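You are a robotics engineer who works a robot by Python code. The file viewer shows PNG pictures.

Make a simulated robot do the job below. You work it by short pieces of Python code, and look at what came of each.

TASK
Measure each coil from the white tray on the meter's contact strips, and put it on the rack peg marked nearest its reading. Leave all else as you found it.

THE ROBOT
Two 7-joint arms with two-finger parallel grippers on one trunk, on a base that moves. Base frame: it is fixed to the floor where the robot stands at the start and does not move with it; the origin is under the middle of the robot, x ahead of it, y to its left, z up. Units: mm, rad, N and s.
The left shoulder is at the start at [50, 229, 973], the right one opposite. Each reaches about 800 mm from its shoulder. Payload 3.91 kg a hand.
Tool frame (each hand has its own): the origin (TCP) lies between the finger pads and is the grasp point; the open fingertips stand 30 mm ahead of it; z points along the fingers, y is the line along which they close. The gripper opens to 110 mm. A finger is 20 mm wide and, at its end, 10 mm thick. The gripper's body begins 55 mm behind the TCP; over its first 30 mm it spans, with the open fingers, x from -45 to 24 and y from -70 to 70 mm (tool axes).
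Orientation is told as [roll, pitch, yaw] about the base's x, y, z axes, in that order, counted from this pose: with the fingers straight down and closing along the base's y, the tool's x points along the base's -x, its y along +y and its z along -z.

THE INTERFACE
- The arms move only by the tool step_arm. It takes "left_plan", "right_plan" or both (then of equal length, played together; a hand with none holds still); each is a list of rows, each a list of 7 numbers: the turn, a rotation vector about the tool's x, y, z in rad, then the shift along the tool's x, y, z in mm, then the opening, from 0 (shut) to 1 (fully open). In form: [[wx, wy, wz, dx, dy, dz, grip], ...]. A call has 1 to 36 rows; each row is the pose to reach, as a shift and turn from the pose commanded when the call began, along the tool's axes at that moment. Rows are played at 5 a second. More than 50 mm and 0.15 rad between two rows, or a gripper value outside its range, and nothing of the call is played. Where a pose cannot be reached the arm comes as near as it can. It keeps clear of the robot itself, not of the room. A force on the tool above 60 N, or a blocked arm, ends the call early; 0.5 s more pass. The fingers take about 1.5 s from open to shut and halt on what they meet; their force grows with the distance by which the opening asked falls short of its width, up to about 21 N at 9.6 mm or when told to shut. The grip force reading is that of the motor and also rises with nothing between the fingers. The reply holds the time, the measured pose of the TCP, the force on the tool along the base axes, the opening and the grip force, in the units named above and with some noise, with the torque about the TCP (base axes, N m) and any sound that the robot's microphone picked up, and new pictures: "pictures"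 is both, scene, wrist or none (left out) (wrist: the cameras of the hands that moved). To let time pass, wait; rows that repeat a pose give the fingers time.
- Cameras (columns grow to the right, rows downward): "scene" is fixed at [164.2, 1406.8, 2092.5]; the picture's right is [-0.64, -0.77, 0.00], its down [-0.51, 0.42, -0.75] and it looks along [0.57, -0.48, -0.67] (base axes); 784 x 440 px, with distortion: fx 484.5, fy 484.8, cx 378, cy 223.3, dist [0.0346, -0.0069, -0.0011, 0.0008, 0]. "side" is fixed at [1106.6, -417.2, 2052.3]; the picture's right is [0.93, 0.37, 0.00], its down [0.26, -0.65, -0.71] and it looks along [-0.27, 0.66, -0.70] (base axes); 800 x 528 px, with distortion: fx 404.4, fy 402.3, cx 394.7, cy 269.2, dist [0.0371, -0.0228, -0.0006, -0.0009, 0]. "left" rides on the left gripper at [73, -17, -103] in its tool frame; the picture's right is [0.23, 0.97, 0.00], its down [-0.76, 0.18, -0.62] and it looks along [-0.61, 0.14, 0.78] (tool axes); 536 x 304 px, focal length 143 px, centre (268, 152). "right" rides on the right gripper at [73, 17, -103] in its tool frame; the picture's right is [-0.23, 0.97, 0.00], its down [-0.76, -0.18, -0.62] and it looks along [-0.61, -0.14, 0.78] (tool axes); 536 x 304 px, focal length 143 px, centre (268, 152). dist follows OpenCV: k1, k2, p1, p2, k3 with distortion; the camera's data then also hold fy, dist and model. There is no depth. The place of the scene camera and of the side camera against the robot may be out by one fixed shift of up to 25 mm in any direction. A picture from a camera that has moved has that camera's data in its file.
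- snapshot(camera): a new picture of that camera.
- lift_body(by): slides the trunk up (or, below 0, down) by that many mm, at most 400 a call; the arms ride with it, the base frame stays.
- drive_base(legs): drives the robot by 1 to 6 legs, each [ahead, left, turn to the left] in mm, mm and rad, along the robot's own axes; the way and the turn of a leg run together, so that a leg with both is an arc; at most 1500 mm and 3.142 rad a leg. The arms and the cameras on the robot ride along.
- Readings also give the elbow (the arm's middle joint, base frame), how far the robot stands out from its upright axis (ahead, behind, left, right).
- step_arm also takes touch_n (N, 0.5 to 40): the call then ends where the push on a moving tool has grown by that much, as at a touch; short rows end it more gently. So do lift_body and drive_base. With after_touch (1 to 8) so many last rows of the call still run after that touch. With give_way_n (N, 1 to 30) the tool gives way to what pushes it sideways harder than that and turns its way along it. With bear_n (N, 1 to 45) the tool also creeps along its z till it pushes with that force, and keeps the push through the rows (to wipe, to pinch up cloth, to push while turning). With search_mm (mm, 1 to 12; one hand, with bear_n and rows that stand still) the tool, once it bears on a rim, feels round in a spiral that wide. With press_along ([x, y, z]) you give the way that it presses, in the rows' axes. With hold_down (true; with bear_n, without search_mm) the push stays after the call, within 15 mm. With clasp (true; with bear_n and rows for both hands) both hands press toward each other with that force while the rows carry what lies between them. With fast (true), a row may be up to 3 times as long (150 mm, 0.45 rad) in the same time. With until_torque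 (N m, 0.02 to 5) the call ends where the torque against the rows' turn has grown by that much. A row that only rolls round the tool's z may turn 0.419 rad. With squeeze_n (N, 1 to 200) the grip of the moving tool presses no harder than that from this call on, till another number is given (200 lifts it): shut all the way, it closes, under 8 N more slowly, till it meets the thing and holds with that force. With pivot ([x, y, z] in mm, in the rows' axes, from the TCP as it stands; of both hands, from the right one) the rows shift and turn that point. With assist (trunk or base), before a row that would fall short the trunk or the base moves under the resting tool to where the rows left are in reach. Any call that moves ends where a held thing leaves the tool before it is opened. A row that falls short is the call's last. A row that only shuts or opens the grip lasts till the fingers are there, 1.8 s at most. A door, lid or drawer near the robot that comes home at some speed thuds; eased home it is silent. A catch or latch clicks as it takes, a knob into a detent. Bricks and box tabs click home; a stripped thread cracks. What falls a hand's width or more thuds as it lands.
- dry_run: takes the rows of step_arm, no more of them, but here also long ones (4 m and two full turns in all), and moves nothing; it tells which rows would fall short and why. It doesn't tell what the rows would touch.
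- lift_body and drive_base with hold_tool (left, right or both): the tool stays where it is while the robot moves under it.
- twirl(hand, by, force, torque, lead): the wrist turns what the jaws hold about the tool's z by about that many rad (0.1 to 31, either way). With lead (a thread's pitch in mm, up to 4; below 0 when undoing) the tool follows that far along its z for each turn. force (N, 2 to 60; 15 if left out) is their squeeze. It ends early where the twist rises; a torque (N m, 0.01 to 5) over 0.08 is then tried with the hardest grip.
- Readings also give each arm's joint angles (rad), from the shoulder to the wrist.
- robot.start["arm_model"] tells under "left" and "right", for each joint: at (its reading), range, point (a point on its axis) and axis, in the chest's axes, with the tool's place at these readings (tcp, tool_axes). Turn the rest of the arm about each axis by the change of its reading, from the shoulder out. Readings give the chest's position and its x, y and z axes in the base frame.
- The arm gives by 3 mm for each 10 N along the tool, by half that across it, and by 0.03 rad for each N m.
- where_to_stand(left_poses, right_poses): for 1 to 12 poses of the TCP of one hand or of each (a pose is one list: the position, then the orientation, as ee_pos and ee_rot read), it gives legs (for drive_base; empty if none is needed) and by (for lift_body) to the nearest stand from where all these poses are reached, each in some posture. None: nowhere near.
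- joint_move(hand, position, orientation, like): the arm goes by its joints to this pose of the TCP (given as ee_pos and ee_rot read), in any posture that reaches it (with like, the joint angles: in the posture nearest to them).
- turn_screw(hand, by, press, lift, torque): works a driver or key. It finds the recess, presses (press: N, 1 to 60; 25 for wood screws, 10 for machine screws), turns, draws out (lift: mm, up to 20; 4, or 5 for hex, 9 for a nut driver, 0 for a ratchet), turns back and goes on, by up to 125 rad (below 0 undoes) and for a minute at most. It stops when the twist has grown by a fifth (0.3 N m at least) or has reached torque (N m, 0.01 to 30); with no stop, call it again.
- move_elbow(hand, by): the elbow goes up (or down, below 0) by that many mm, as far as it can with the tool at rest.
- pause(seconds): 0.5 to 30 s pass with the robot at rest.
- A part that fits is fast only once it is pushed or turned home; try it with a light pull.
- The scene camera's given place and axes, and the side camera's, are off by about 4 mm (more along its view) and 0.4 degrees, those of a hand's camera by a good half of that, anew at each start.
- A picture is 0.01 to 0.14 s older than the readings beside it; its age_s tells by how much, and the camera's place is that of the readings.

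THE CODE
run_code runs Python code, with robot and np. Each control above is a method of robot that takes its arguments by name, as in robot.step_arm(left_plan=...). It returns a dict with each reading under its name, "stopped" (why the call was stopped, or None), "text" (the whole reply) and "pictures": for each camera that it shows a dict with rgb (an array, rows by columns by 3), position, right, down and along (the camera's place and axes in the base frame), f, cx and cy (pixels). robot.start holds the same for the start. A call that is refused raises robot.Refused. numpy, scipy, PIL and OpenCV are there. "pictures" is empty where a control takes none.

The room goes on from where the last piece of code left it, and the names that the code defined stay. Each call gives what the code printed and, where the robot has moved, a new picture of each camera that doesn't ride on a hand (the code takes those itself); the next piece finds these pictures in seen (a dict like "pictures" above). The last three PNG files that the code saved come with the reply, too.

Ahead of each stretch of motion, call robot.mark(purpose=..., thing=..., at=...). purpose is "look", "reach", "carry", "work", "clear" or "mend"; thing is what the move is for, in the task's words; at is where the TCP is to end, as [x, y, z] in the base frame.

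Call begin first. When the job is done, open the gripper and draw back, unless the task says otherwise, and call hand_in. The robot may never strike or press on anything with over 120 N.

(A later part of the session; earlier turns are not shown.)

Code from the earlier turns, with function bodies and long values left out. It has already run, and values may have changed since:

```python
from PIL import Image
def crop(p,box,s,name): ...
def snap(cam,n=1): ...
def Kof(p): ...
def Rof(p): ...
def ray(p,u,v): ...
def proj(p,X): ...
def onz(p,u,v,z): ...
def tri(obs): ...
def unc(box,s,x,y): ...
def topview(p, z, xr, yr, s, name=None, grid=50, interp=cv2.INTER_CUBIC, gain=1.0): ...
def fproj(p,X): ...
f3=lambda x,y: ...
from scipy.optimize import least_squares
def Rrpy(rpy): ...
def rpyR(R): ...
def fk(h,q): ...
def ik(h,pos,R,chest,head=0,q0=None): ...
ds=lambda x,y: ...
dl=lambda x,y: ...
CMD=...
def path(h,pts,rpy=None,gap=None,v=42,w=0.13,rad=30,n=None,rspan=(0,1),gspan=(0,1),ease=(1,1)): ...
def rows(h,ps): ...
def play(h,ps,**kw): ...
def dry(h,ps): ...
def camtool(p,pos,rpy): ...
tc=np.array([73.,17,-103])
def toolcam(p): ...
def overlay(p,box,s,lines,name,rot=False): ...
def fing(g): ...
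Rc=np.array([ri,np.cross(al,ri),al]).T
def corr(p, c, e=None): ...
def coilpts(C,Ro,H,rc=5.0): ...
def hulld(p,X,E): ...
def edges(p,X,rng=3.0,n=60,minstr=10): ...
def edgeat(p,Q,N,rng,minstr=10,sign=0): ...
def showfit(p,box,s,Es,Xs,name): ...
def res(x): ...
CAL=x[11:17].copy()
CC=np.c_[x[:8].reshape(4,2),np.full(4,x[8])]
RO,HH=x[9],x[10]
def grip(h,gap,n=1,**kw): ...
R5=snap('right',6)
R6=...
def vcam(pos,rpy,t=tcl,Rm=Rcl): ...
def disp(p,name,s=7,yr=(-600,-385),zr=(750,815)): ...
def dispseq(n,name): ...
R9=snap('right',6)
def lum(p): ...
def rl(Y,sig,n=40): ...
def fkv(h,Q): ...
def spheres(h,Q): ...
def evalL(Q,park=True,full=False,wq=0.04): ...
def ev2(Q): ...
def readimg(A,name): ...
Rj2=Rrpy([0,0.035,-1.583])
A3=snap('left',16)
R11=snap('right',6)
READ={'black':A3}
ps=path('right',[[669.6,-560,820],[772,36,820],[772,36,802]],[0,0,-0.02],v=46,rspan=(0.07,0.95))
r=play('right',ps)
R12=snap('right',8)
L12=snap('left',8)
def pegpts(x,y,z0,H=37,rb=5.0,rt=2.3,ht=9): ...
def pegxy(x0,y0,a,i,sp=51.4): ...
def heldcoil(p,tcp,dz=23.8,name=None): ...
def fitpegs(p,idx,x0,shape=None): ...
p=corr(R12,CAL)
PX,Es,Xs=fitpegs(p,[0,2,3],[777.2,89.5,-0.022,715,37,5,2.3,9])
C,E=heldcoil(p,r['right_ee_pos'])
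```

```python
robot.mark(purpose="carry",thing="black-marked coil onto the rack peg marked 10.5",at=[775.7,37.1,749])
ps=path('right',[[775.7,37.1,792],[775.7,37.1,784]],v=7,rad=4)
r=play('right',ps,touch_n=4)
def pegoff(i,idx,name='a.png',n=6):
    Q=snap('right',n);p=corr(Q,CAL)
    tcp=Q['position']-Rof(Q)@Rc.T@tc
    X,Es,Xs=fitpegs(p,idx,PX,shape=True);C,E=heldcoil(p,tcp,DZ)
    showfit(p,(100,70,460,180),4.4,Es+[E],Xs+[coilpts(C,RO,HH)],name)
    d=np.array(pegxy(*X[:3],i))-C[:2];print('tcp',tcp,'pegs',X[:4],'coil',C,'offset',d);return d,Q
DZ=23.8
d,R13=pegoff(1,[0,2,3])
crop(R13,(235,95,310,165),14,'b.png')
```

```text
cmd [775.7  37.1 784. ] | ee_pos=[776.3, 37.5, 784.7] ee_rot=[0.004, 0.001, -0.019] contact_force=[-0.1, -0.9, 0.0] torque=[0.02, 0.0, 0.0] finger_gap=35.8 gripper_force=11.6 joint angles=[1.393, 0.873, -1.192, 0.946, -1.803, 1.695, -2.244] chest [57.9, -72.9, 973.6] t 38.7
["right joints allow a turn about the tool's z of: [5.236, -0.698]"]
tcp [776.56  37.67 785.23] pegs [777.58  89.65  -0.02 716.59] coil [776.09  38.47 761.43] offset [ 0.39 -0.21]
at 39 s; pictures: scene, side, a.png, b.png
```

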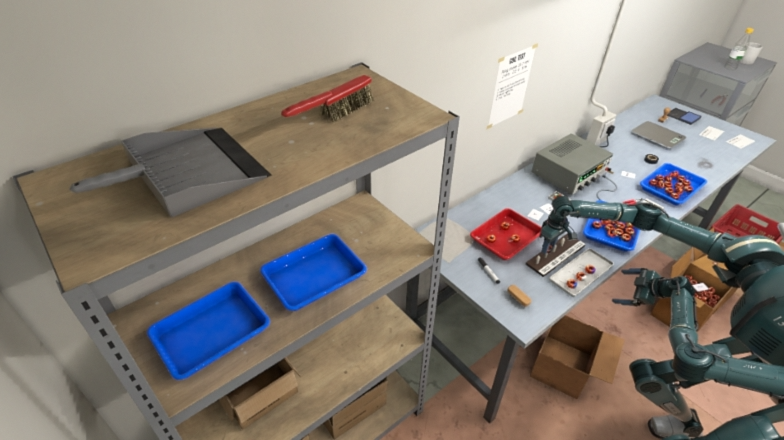

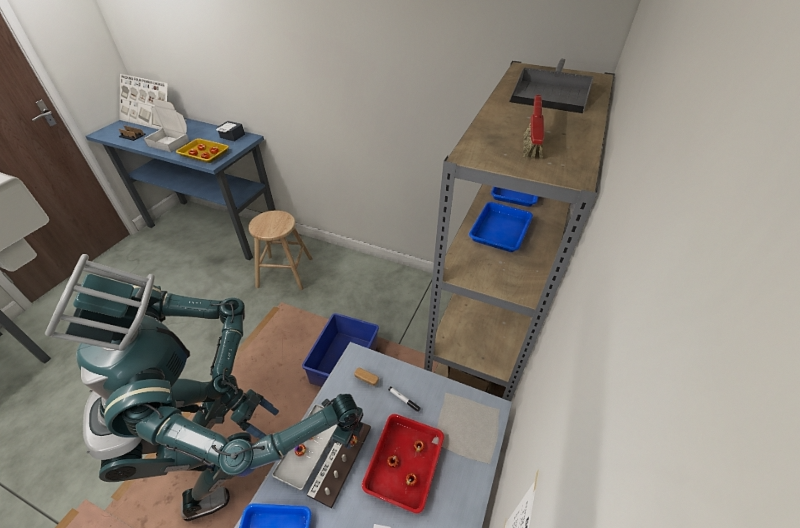

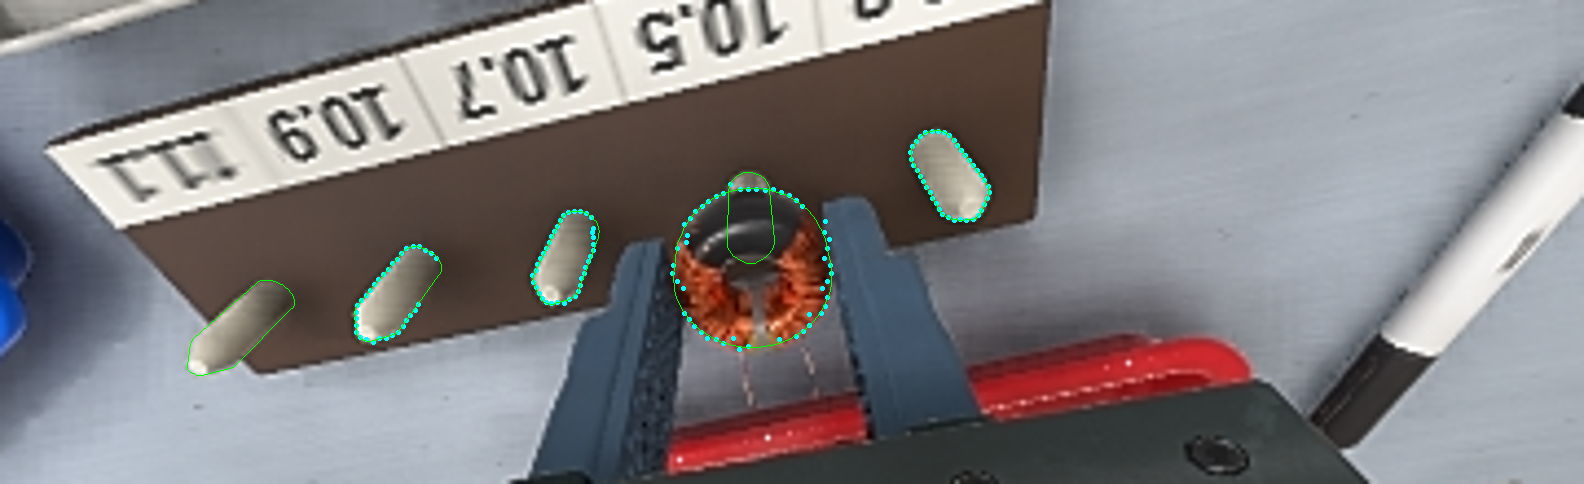

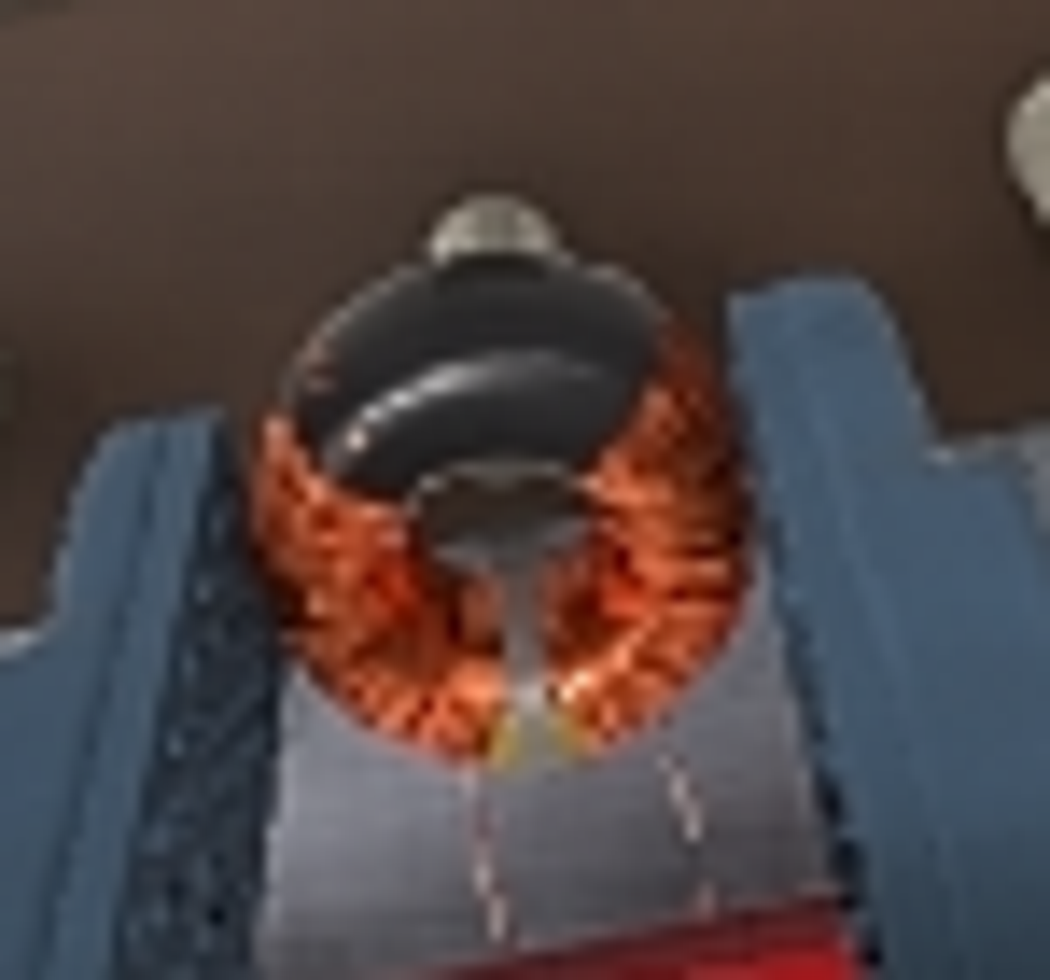

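```python
Rr=CMD['right'][1]
ps=[[np.array([776.1,37.0,z]),Rr,0] for z in (781,777.5,773.5,769,764.5,760,756,753,751,749.8,748.8,747.8,746.8,746)]
r=play('right',ps,touch_n=3)
if r['stopped']: CMD['right']=[np.array([776.1,37.0,r['right_ee_pos'][2]]),Rr,0]
R14=snap('right',6);crop(R14,(150,60,380,180),6,'a.png')
L14=snap('left',6);Image.fromarray(L14['rgb']).crop((170,80,310,180)).rotate(180).resize((1120,800),Image.BICUBIC).save('c.png')
```

```text
clock: 41.8
left_ee_pos: [484.3, -13.4, 762.1]
left_ee_rot: [-0.551, -0.707, 0.759]
left_contact_force: [-0.5, 0.4, 0.1]
left_torque: [0.02, -0.01, -0.01]
left_finger_gap: 110.0
left_gripper_force: 0.0
left_joint angles: [1.333, -0.321, -1.703, 1.627, 0.515, -1.208, 1.855]
left_elbow: [193.2, 248.2, 904.2]
right_ee_pos: [777.5, 38.1, 750.6]
right_ee_rot: [0.004, 0.001, -0.019]
right_contact_force: [-0.8, -0.2, 0.4]
right_torque: [0.03, 0.02, 0.04]
right_finger_gap: 35.8
right_gripper_force: 12.2
right_joint angles: [1.333, 0.866, -1.199, 0.934, -1.801, 1.625, -2.25]
right_elbow: [570.6, -177.9, 929.9]
right joints allow a turn about the tool's z of: [5.236, -0.698]
trunk travel left (down, up): [-193.0, 310.0]
robot x, y, heading: [55.5, -69.5, 0.838]
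stands out: [619.0, 295.0, 295.0, 520.0]
chest position: [57.8, -72.9, 973.5]
chest axes: [[0.6669, 0.7452, 0.0], [-0.7452, 0.6669, 0.0], [0.0, 0.0, 1.0]]
stops so far: 1
stopped in row 13 (right hand): the force on the tool changed by as much as was asked; the commanded pose now lies on the row's line, as far along as the tool got
at 42 s; pictures: scene, side, a.png, c.png
```

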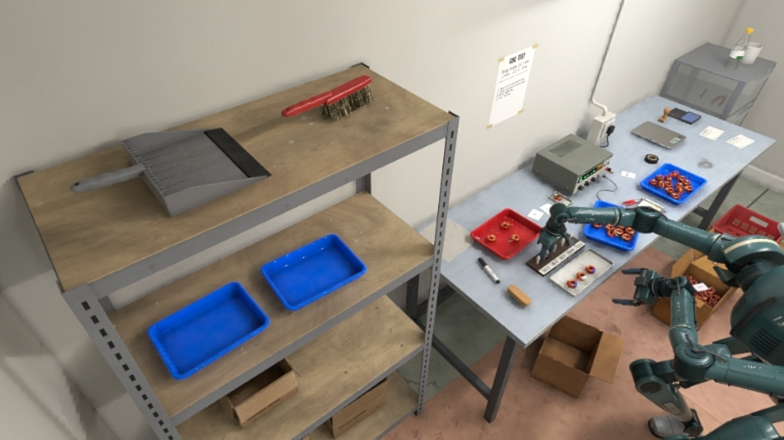

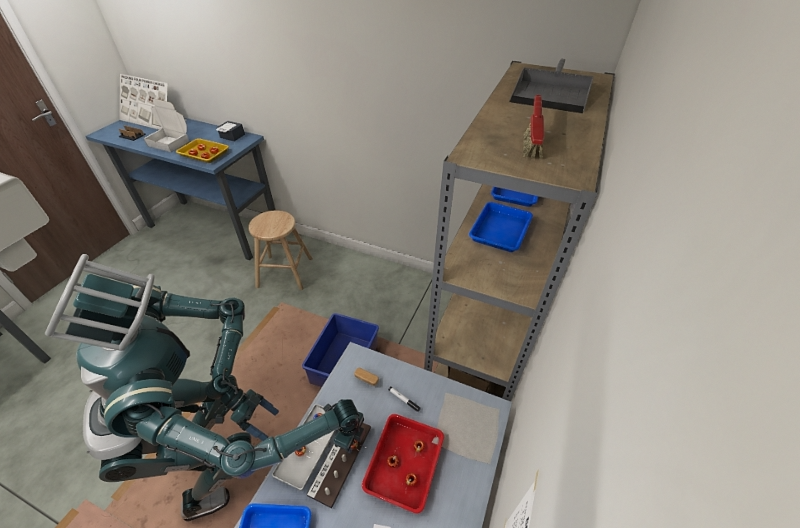

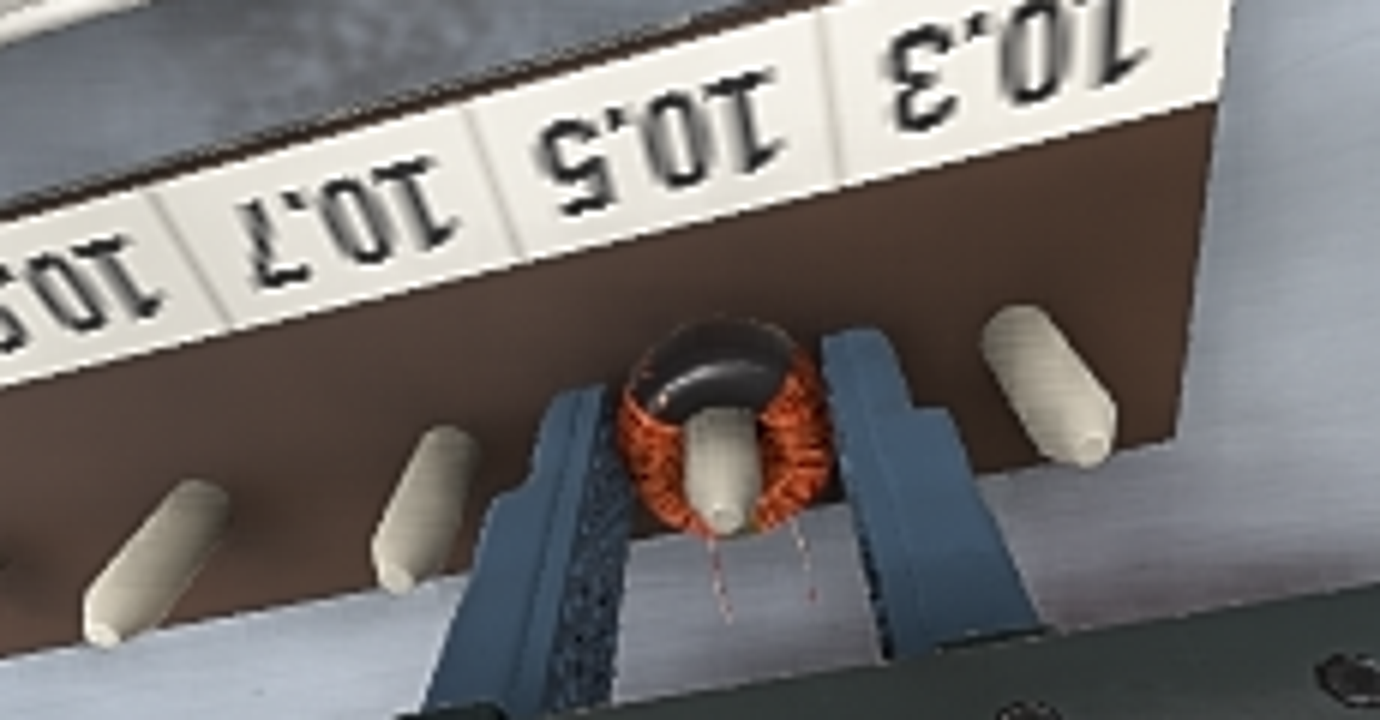

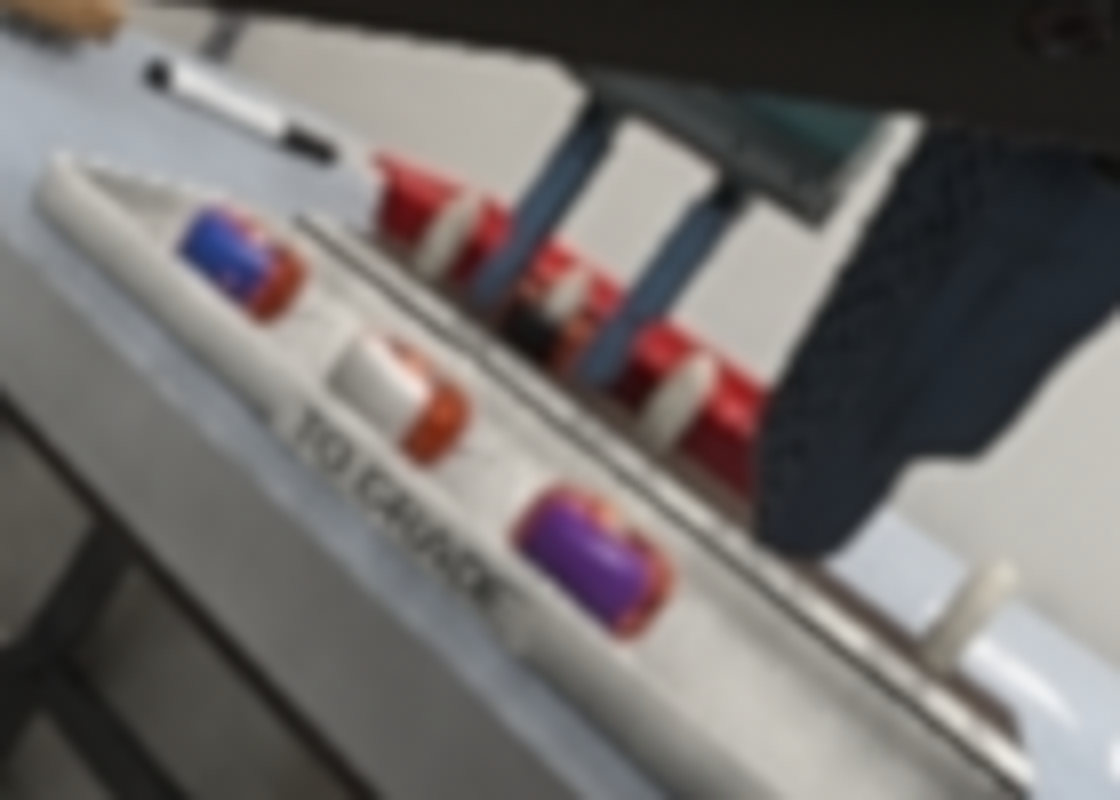

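```python
qLn=np.array(r['left_joint angles']);print(evalL(qLn[None],True,True))
robot.mark(purpose="clear",thing="black-marked coil on the rack peg marked 10.5",at=[776,37,803])
r=grip('right',44)
ps=path('right',[[776.1,37,812],[625,-40.6,812],[625,-40.6,778]],[0,0,0.055],v=36,rad=22,rspan=(0.25,0.9))
print(len(ps));dry('right',ps)
if r['right_finger_gap']>41:
    robot.mark(purpose="reach",thing="purple-marked coil on the white tray",at=[625,-40.6,739])
    r=play('right',ps)
def findcoils(Q,idx,name='a.png'):
    p=corr(Q,CAL);out={};Es=[];Xs=[]
    tcp=Q['position']-Rof(Q)@Rc.T@tc
    for i in idx:
        C=CC[i].copy()
        for it in range(3):
            E=edges(p,coilpts(C,RO,HH),rng=3 if it==0 else 2,minstr=50)
            C[:2]=least_squares(lambda x:hulld(p,coilpts([x[0],x[1],C[2]],RO,HH),E),C[:2],loss='cauchy',f_scale=.5).x
        out[i]=C;Es.append(E);Xs.append(coilpts(C,RO,HH));print(i,C,'rel',C-tcp)
    showfit(p,(150,30,470,190),4.5,Es,Xs,name);print('tcp',tcp);return out,tcp
R15=snap('right',6);o,tcp=findcoils(R15,[0,1,2])
topview(corr(R15,CAL),706.5,(575,710),(-100,130),5.5,'c.png',grid=10)
```

```text
T=[485.0, -14.0, 763.0] rpy=[-0.55, -0.71, 0.76] C=[371.0, -67.0, 790.0] uv=[[59.0, 37.0], [51.0, 44.0], [21.0, 11.0], [12.0, 19.0]] bh=1.41 bv=2.28 cl=36.8 dt=50.81 tb=51.22 pen=0.0 cost=2.68
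cmd [776.1  37.  750.6] | ee_pos=[777.1, 37.4, 751.6] ee_rot=[0.002, -0.002, -0.019] contact_force=[0.2, 0.8, -0.7] torque=[0.02, 0.0, -0.01] finger_gap=44.0 gripper_force=0.1 joint angles=[1.333, 0.866, -1.201, 0.934, -1.805, 1.625, -2.25] chest [57.8, -72.9, 973.6] t 42.4
["right joints allow a turn about the tool's z of: [5.236, -0.698]"]
10
every row is in reach
cmd [625.  -40.6 778. ] | ee_pos=[624.8, -40.4, 780.9] ee_rot=[-0.001, 0.002, 0.05] contact_force=[0.1, 0.4, -0.4] torque=[0.01, -0.02, 0.03] finger_gap=44.0 gripper_force=0.0 joint angles=[1.192, 1.36, -1.148, 1.878, -1.627, 1.644, -1.852] chest [57.9, -72.9, 973.6] t 44.7
["right joints allow a turn about the tool's z of: [4.712, -1.047]"]
0 [628.03  74.98 714.95] rel [  3.2  115.24 -65.5 ]
1 [626.44  18.08 714.95] rel [  1.61  58.34 -65.5 ]
2 [625.34 -39.17 714.95] rel [  0.51   1.08 -65.5 ]
tcp [624.83 -40.26 780.45]
at 45 s; pictures: scene, side, a.png, c.png
```

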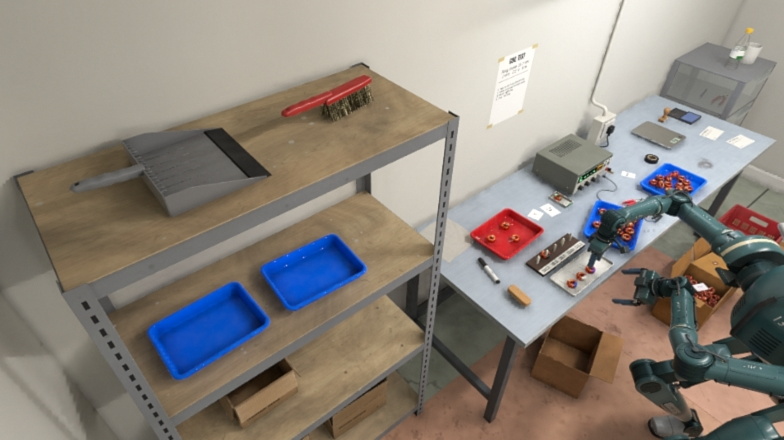

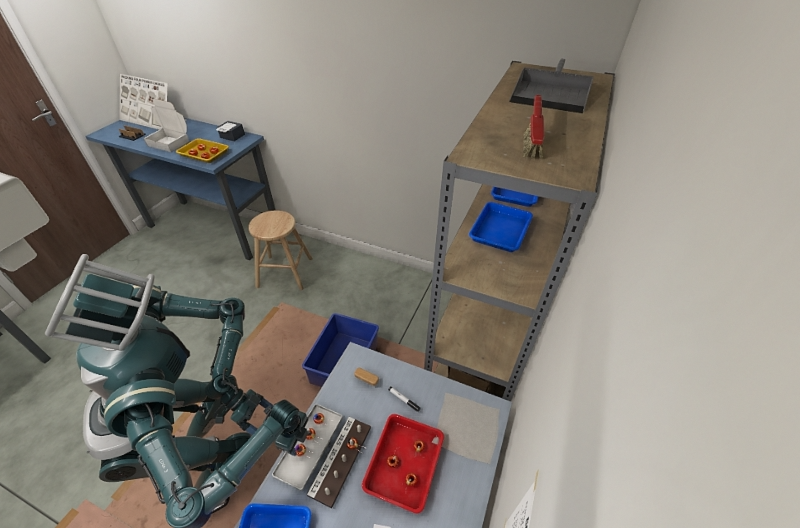

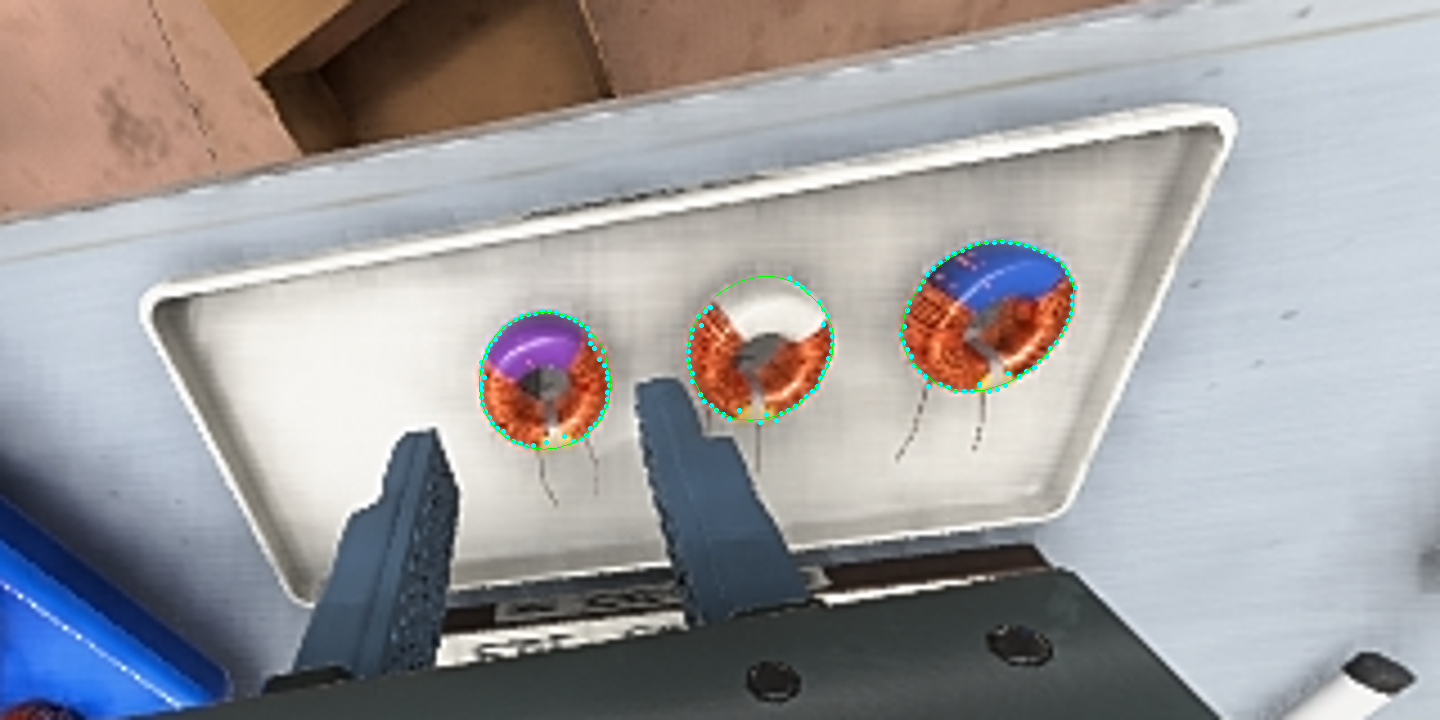

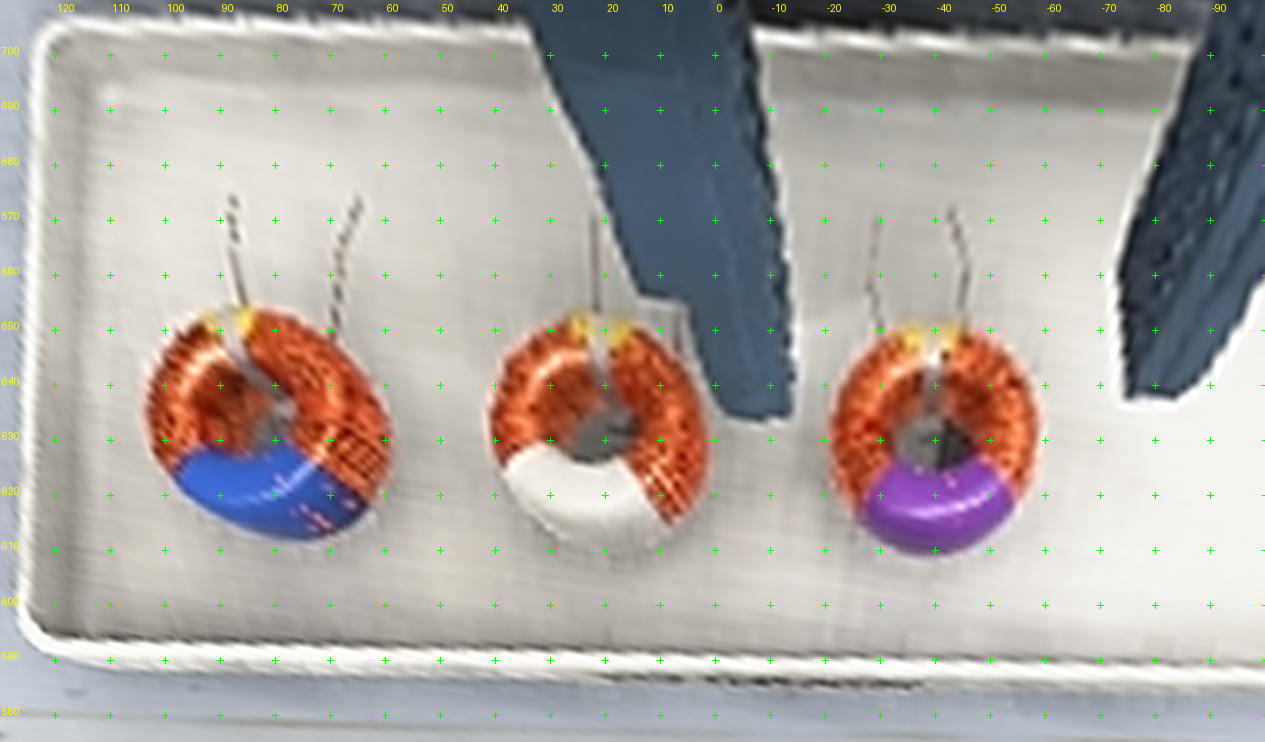

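```python
CMD['right'][0]=np.array([625,-40.6,779.8])
def pick(name,xy,yaw):
    robot.mark(purpose="reach",thing=f"{name}-marked coil on the white tray",at=[xy[0],xy[1],739])
    r=play('right',path('right',[[xy[0],xy[1],738.8]],[0,0,yaw],v=14),touch_n=5)
    if r['stopped']: return None
    r=grip('right',0,squeeze_n=14)
    return r if 33<r['right_finger_gap']<38.5 else None
def tojig(name):
    p0=CMD['right'][0]
    robot.mark(purpose="carry",thing=f"{name}-marked coil to the meter's contact strips",at=[669.6,-561.5,747])
    ps=path('right',[[p0[0],p0[1],820],[669.6,-561.5,820],[669.6,-561.5,759]],[0,0.035,-1.583],v=45,rspan=(0.08,0.88))
    return play('right',ps)
r=pick('purple',(625.5,-39.9),0.06)
if r:
    zg=r['right_ee_pos'][2]
    r=tojig('purple')
    Q=snap('right',6);print(heldcoil(corr(toolcam(Q),CAL),[0,0,0],zg-715)[0])
    crop(Q,(215,65,340,175),8,'a.png');topview(corr(Q,CAL),714,(600,750),(-640,-500),6,'b.png',grid=10)
```

```text
cmd [625.5 -39.9 738.8] | ee_pos=[626.6, -39.2, 738.1] ee_rot=[0.001, 0.003, 0.06] contact_force=[0.1, -0.1, -1.1] torque=[0.0, -0.03, 0.0] finger_gap=44.0 gripper_force=0.1 joint angles=[1.112, 1.349, -1.189, 1.862, -1.681, 1.534, -1.864] chest [57.9, -72.9, 973.6] t 46.9
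["right joints allow a turn about the tool's z of: [4.887, -1.047]"]
cmd [625.5 -39.9 738.8] | ee_pos=[626.6, -39.2, 738.1] ee_rot=[0.003, 0.001, 0.06] contact_force=[-0.6, -0.4, -0.2] torque=[0.0, 0.0, -0.03] finger_gap=35.6 gripper_force=12.2 joint angles=[1.112, 1.349, -1.189, 1.862, -1.681, 1.534, -1.864] chest [57.8, -72.9, 973.6] t 47.8
["right joints allow a turn about the tool's z of: [4.887, -1.047]"]
cmd [ 669.6 -561.5  759. ] | ee_pos=[671.0, -559.1, 757.9] ee_rot=[-0.001, 0.035, -1.582] contact_force=[0.0, 0.5, -0.8] torque=[-0.04, 0.03, 0.01] finger_gap=35.6 gripper_force=12.3 joint angles=[1.365, 2.053, -1.676, 0.97, -1.292, 1.4, -1.836] chest [57.9, -72.9, 974.1] t 52.1
["right joints allow a turn about the tool's z of: [5.585, -1.047]"]
[ -0.08   0.45 -23.1 ]
at 52 s; pictures: scene, side, a.png, b.png
```

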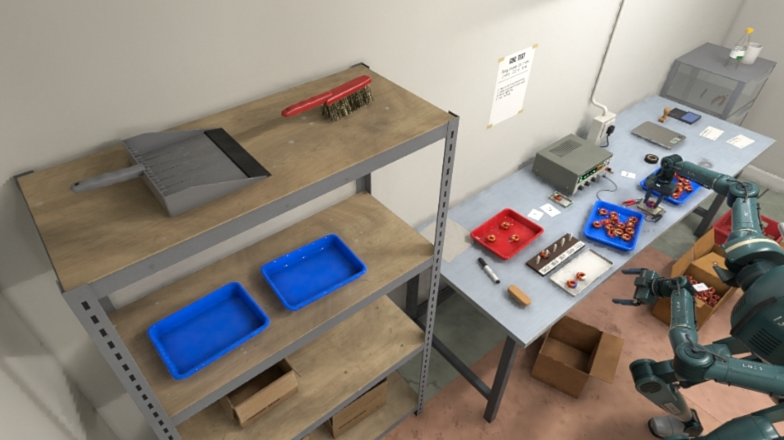

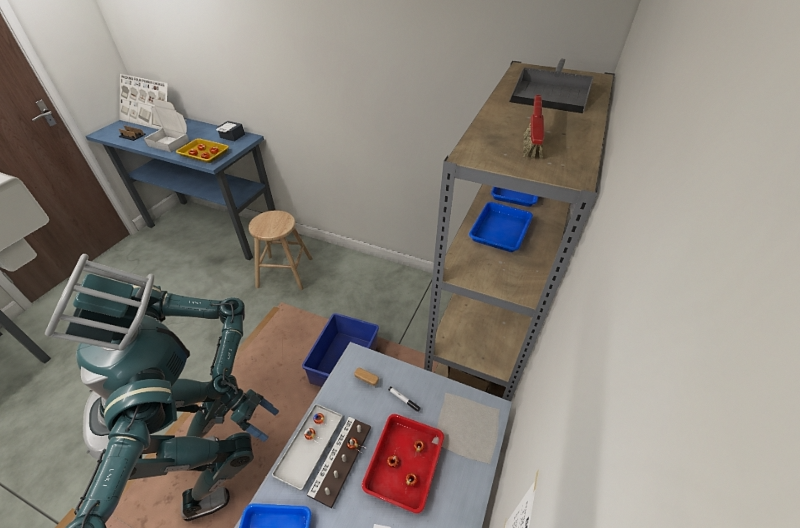

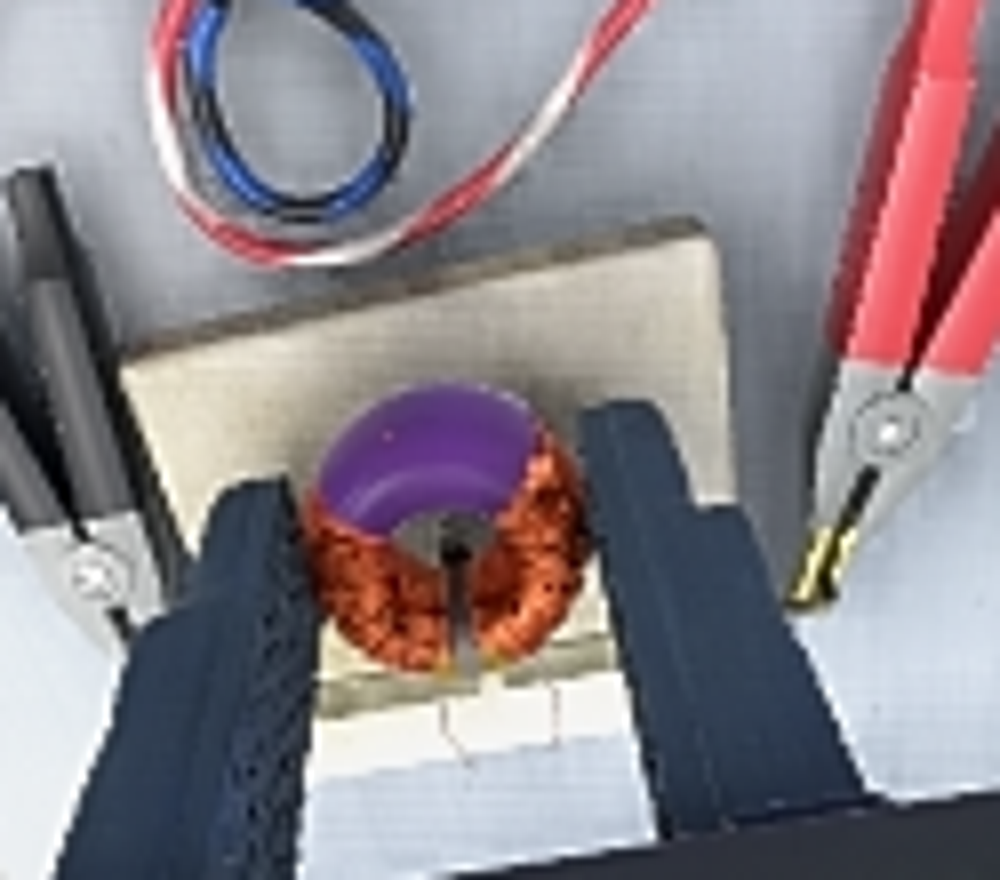

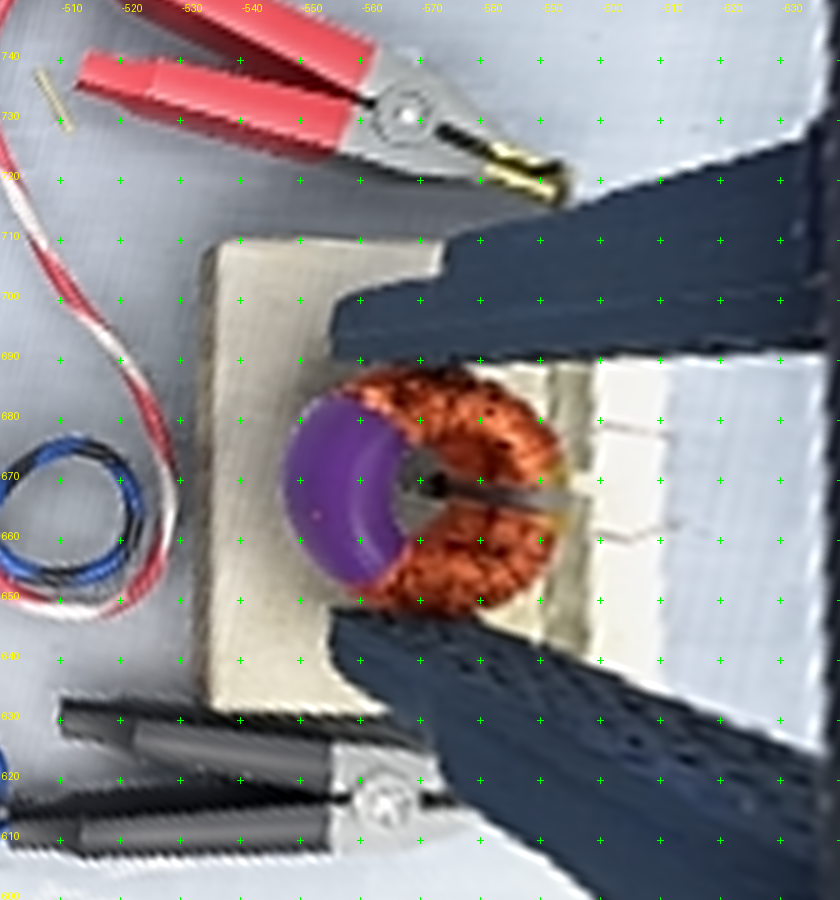

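```python
def measure(name,x,y,z):
    robot.mark(purpose="work",thing=f"{name}-marked coil's leads onto the meter's contact strips",at=[x,y,z])
    z0=CMD['right'][0][2]
    ps=[[np.array([x,y,z+(z0-z)*a]),Rj2,0] for a in (.8,.55,.35,.2,.1,.04,0,0,0,0,0,0)]
    r=play('right',ps)
    A=snap('left',10)
    r=robot.pause(seconds=0.8);print(r['right_contact_force'],r['right_torque'],r['right_ee_pos'])
    B=snap('left',16);READ[name]=B
    out=[]
    for Z in (A,B):
        Y=lum(Z)+1;col=[]
        for E in (Y,rl(Y,0.9,25),rl(Y,1.0,120)):
            q=dict(Z);q['rgbf']=np.repeat(E[...,None],3,2)*0.9
            col.append(disp(q,None,s=6,yr=(-520,-400),zr=(770,812)))
        out.append(np.vstack(col))
    Image.fromarray(np.hstack(out)).save('b.png')
    Image.fromarray(B['rgb']).crop((0,0,90,70)).rotate(180).resize((900,700),Image.LANCZOS).save('c.png')
    return r
r=measure('purple',669.0,-561.5,746.8)
```

```text
cmd [ 669.  -561.5  746.8] | ee_pos=[669.9, -560.0, 748.2] ee_rot=[0.001, 0.035, -1.582] contact_force=[-0.5, 0.5, 4.7] torque=[-0.04, -0.01, 0.01] finger_gap=35.6 gripper_force=12.3 joint angles=[1.379, 2.049, -1.714, 0.972, -1.281, 1.374, -1.838] chest [57.5, -72.6, 974.1] t 54.5
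["right joints allow a turn about the tool's z of: [5.411, -1.047]"]
[0.0, 0.5, 5.0] [-0.02, -0.04, 0.02] [669.9, -560.0, 748.2]
at 55 s; pictures: scene, side, b.png, c.png
```

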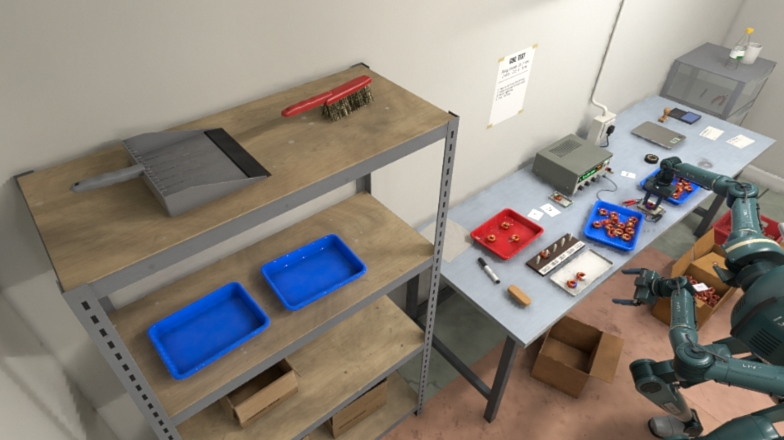

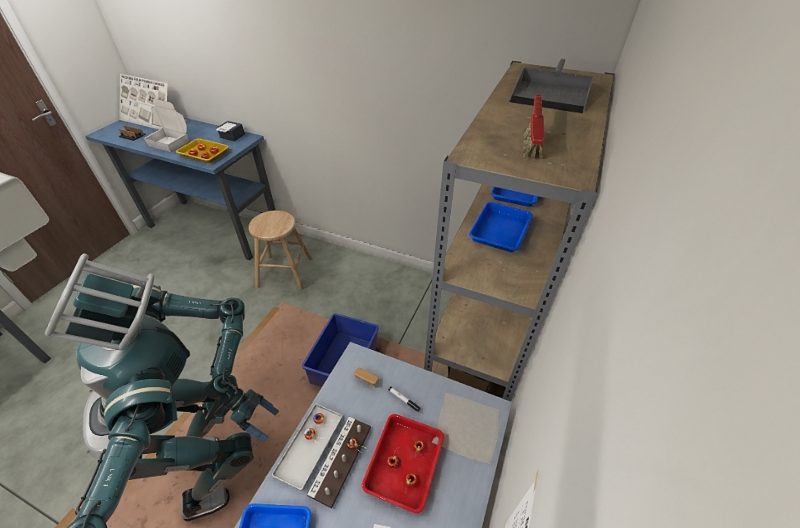

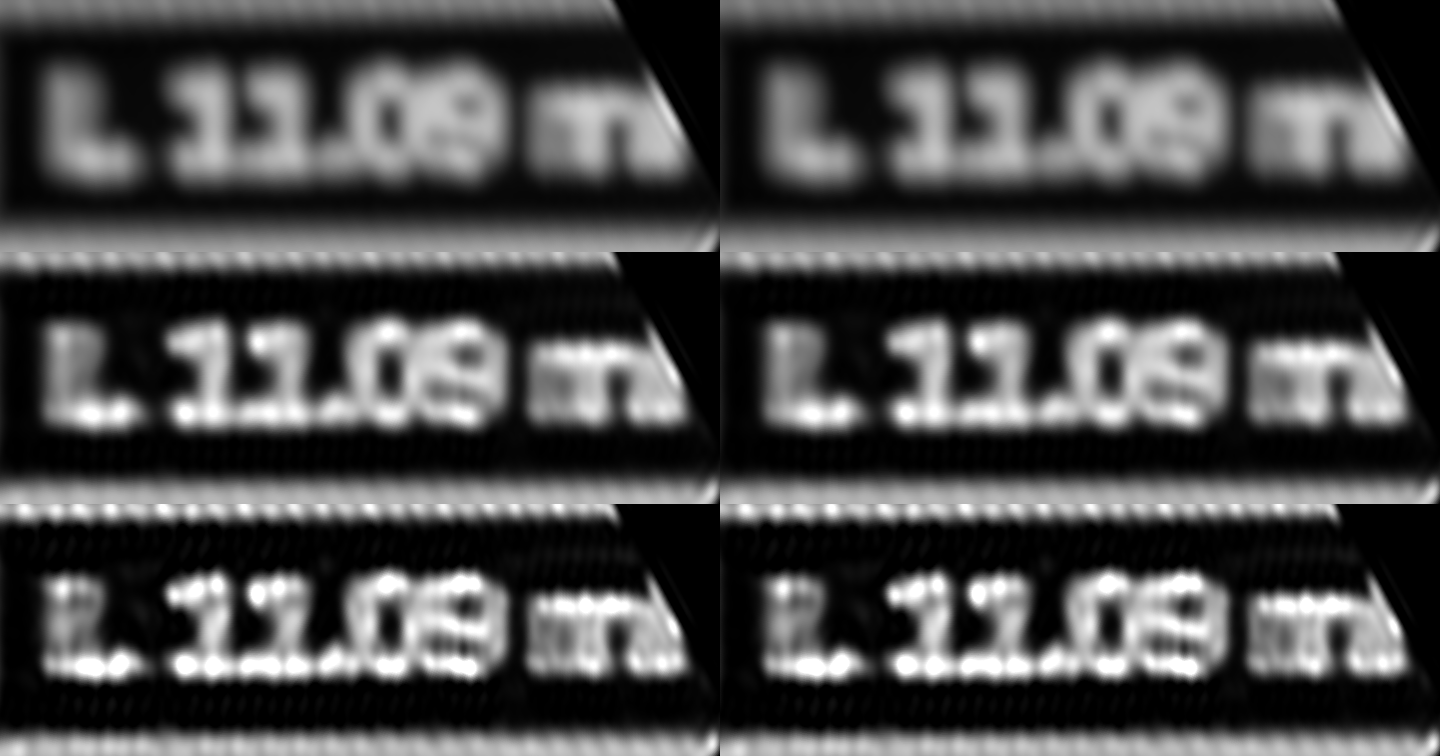

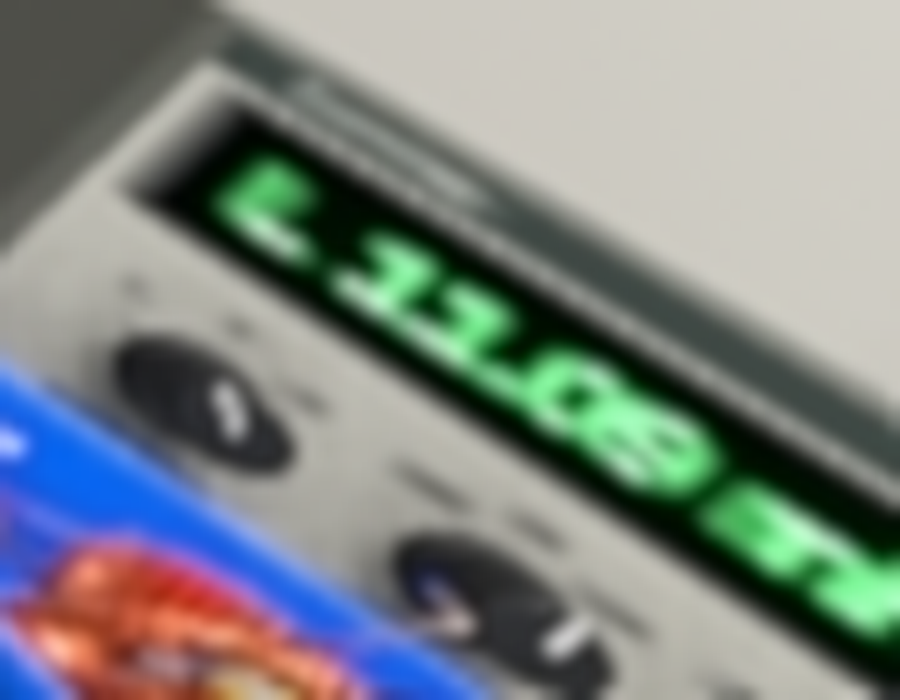

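```python
def topeg(name,label,xy):
    p0=CMD['right'][0]
    robot.mark(purpose="carry",thing=f"{name}-marked coil to the rack peg marked {label}",at=[xy[0],xy[1],750])
    ps=path('right',[[p0[0],p0[1],821],[xy[0],xy[1],821],[xy[0],xy[1],794]],[0,0,-0.02],v=46,rspan=(0.08,0.93))
    return play('right',ps)
DZ=23.1
r=topeg('purple','11.1',(772.4,-117.3))
d,Q=pegoff(4,[2,3])
crop(Q,(0,0,536,304),3,'b.png')
```

```text
cmd [ 772.4 -117.3  794. ] | ee_pos=[774.0, -117.2, 792.1] ee_rot=[-0.001, 0.002, -0.018] contact_force=[-1.4, 0.6, -0.6] torque=[-0.03, 0.0, -0.02] finger_gap=35.6 gripper_force=12.2 joint angles=[1.243, 1.293, -1.096, 1.248, -1.703, 1.693, -2.356] chest [57.9, -72.9, 974.3] t 59.3
["right joints allow a turn about the tool's z of: [5.236, -0.524]"]
tcp [ 774.66 -116.6   791.86] pegs [776.5   87.73  -0.02 715.98] coil [ 774.14 -116.12  768.76] offset [-2.17 -1.7 ]
at 59 s; pictures: scene, side, a.png, b.png
```

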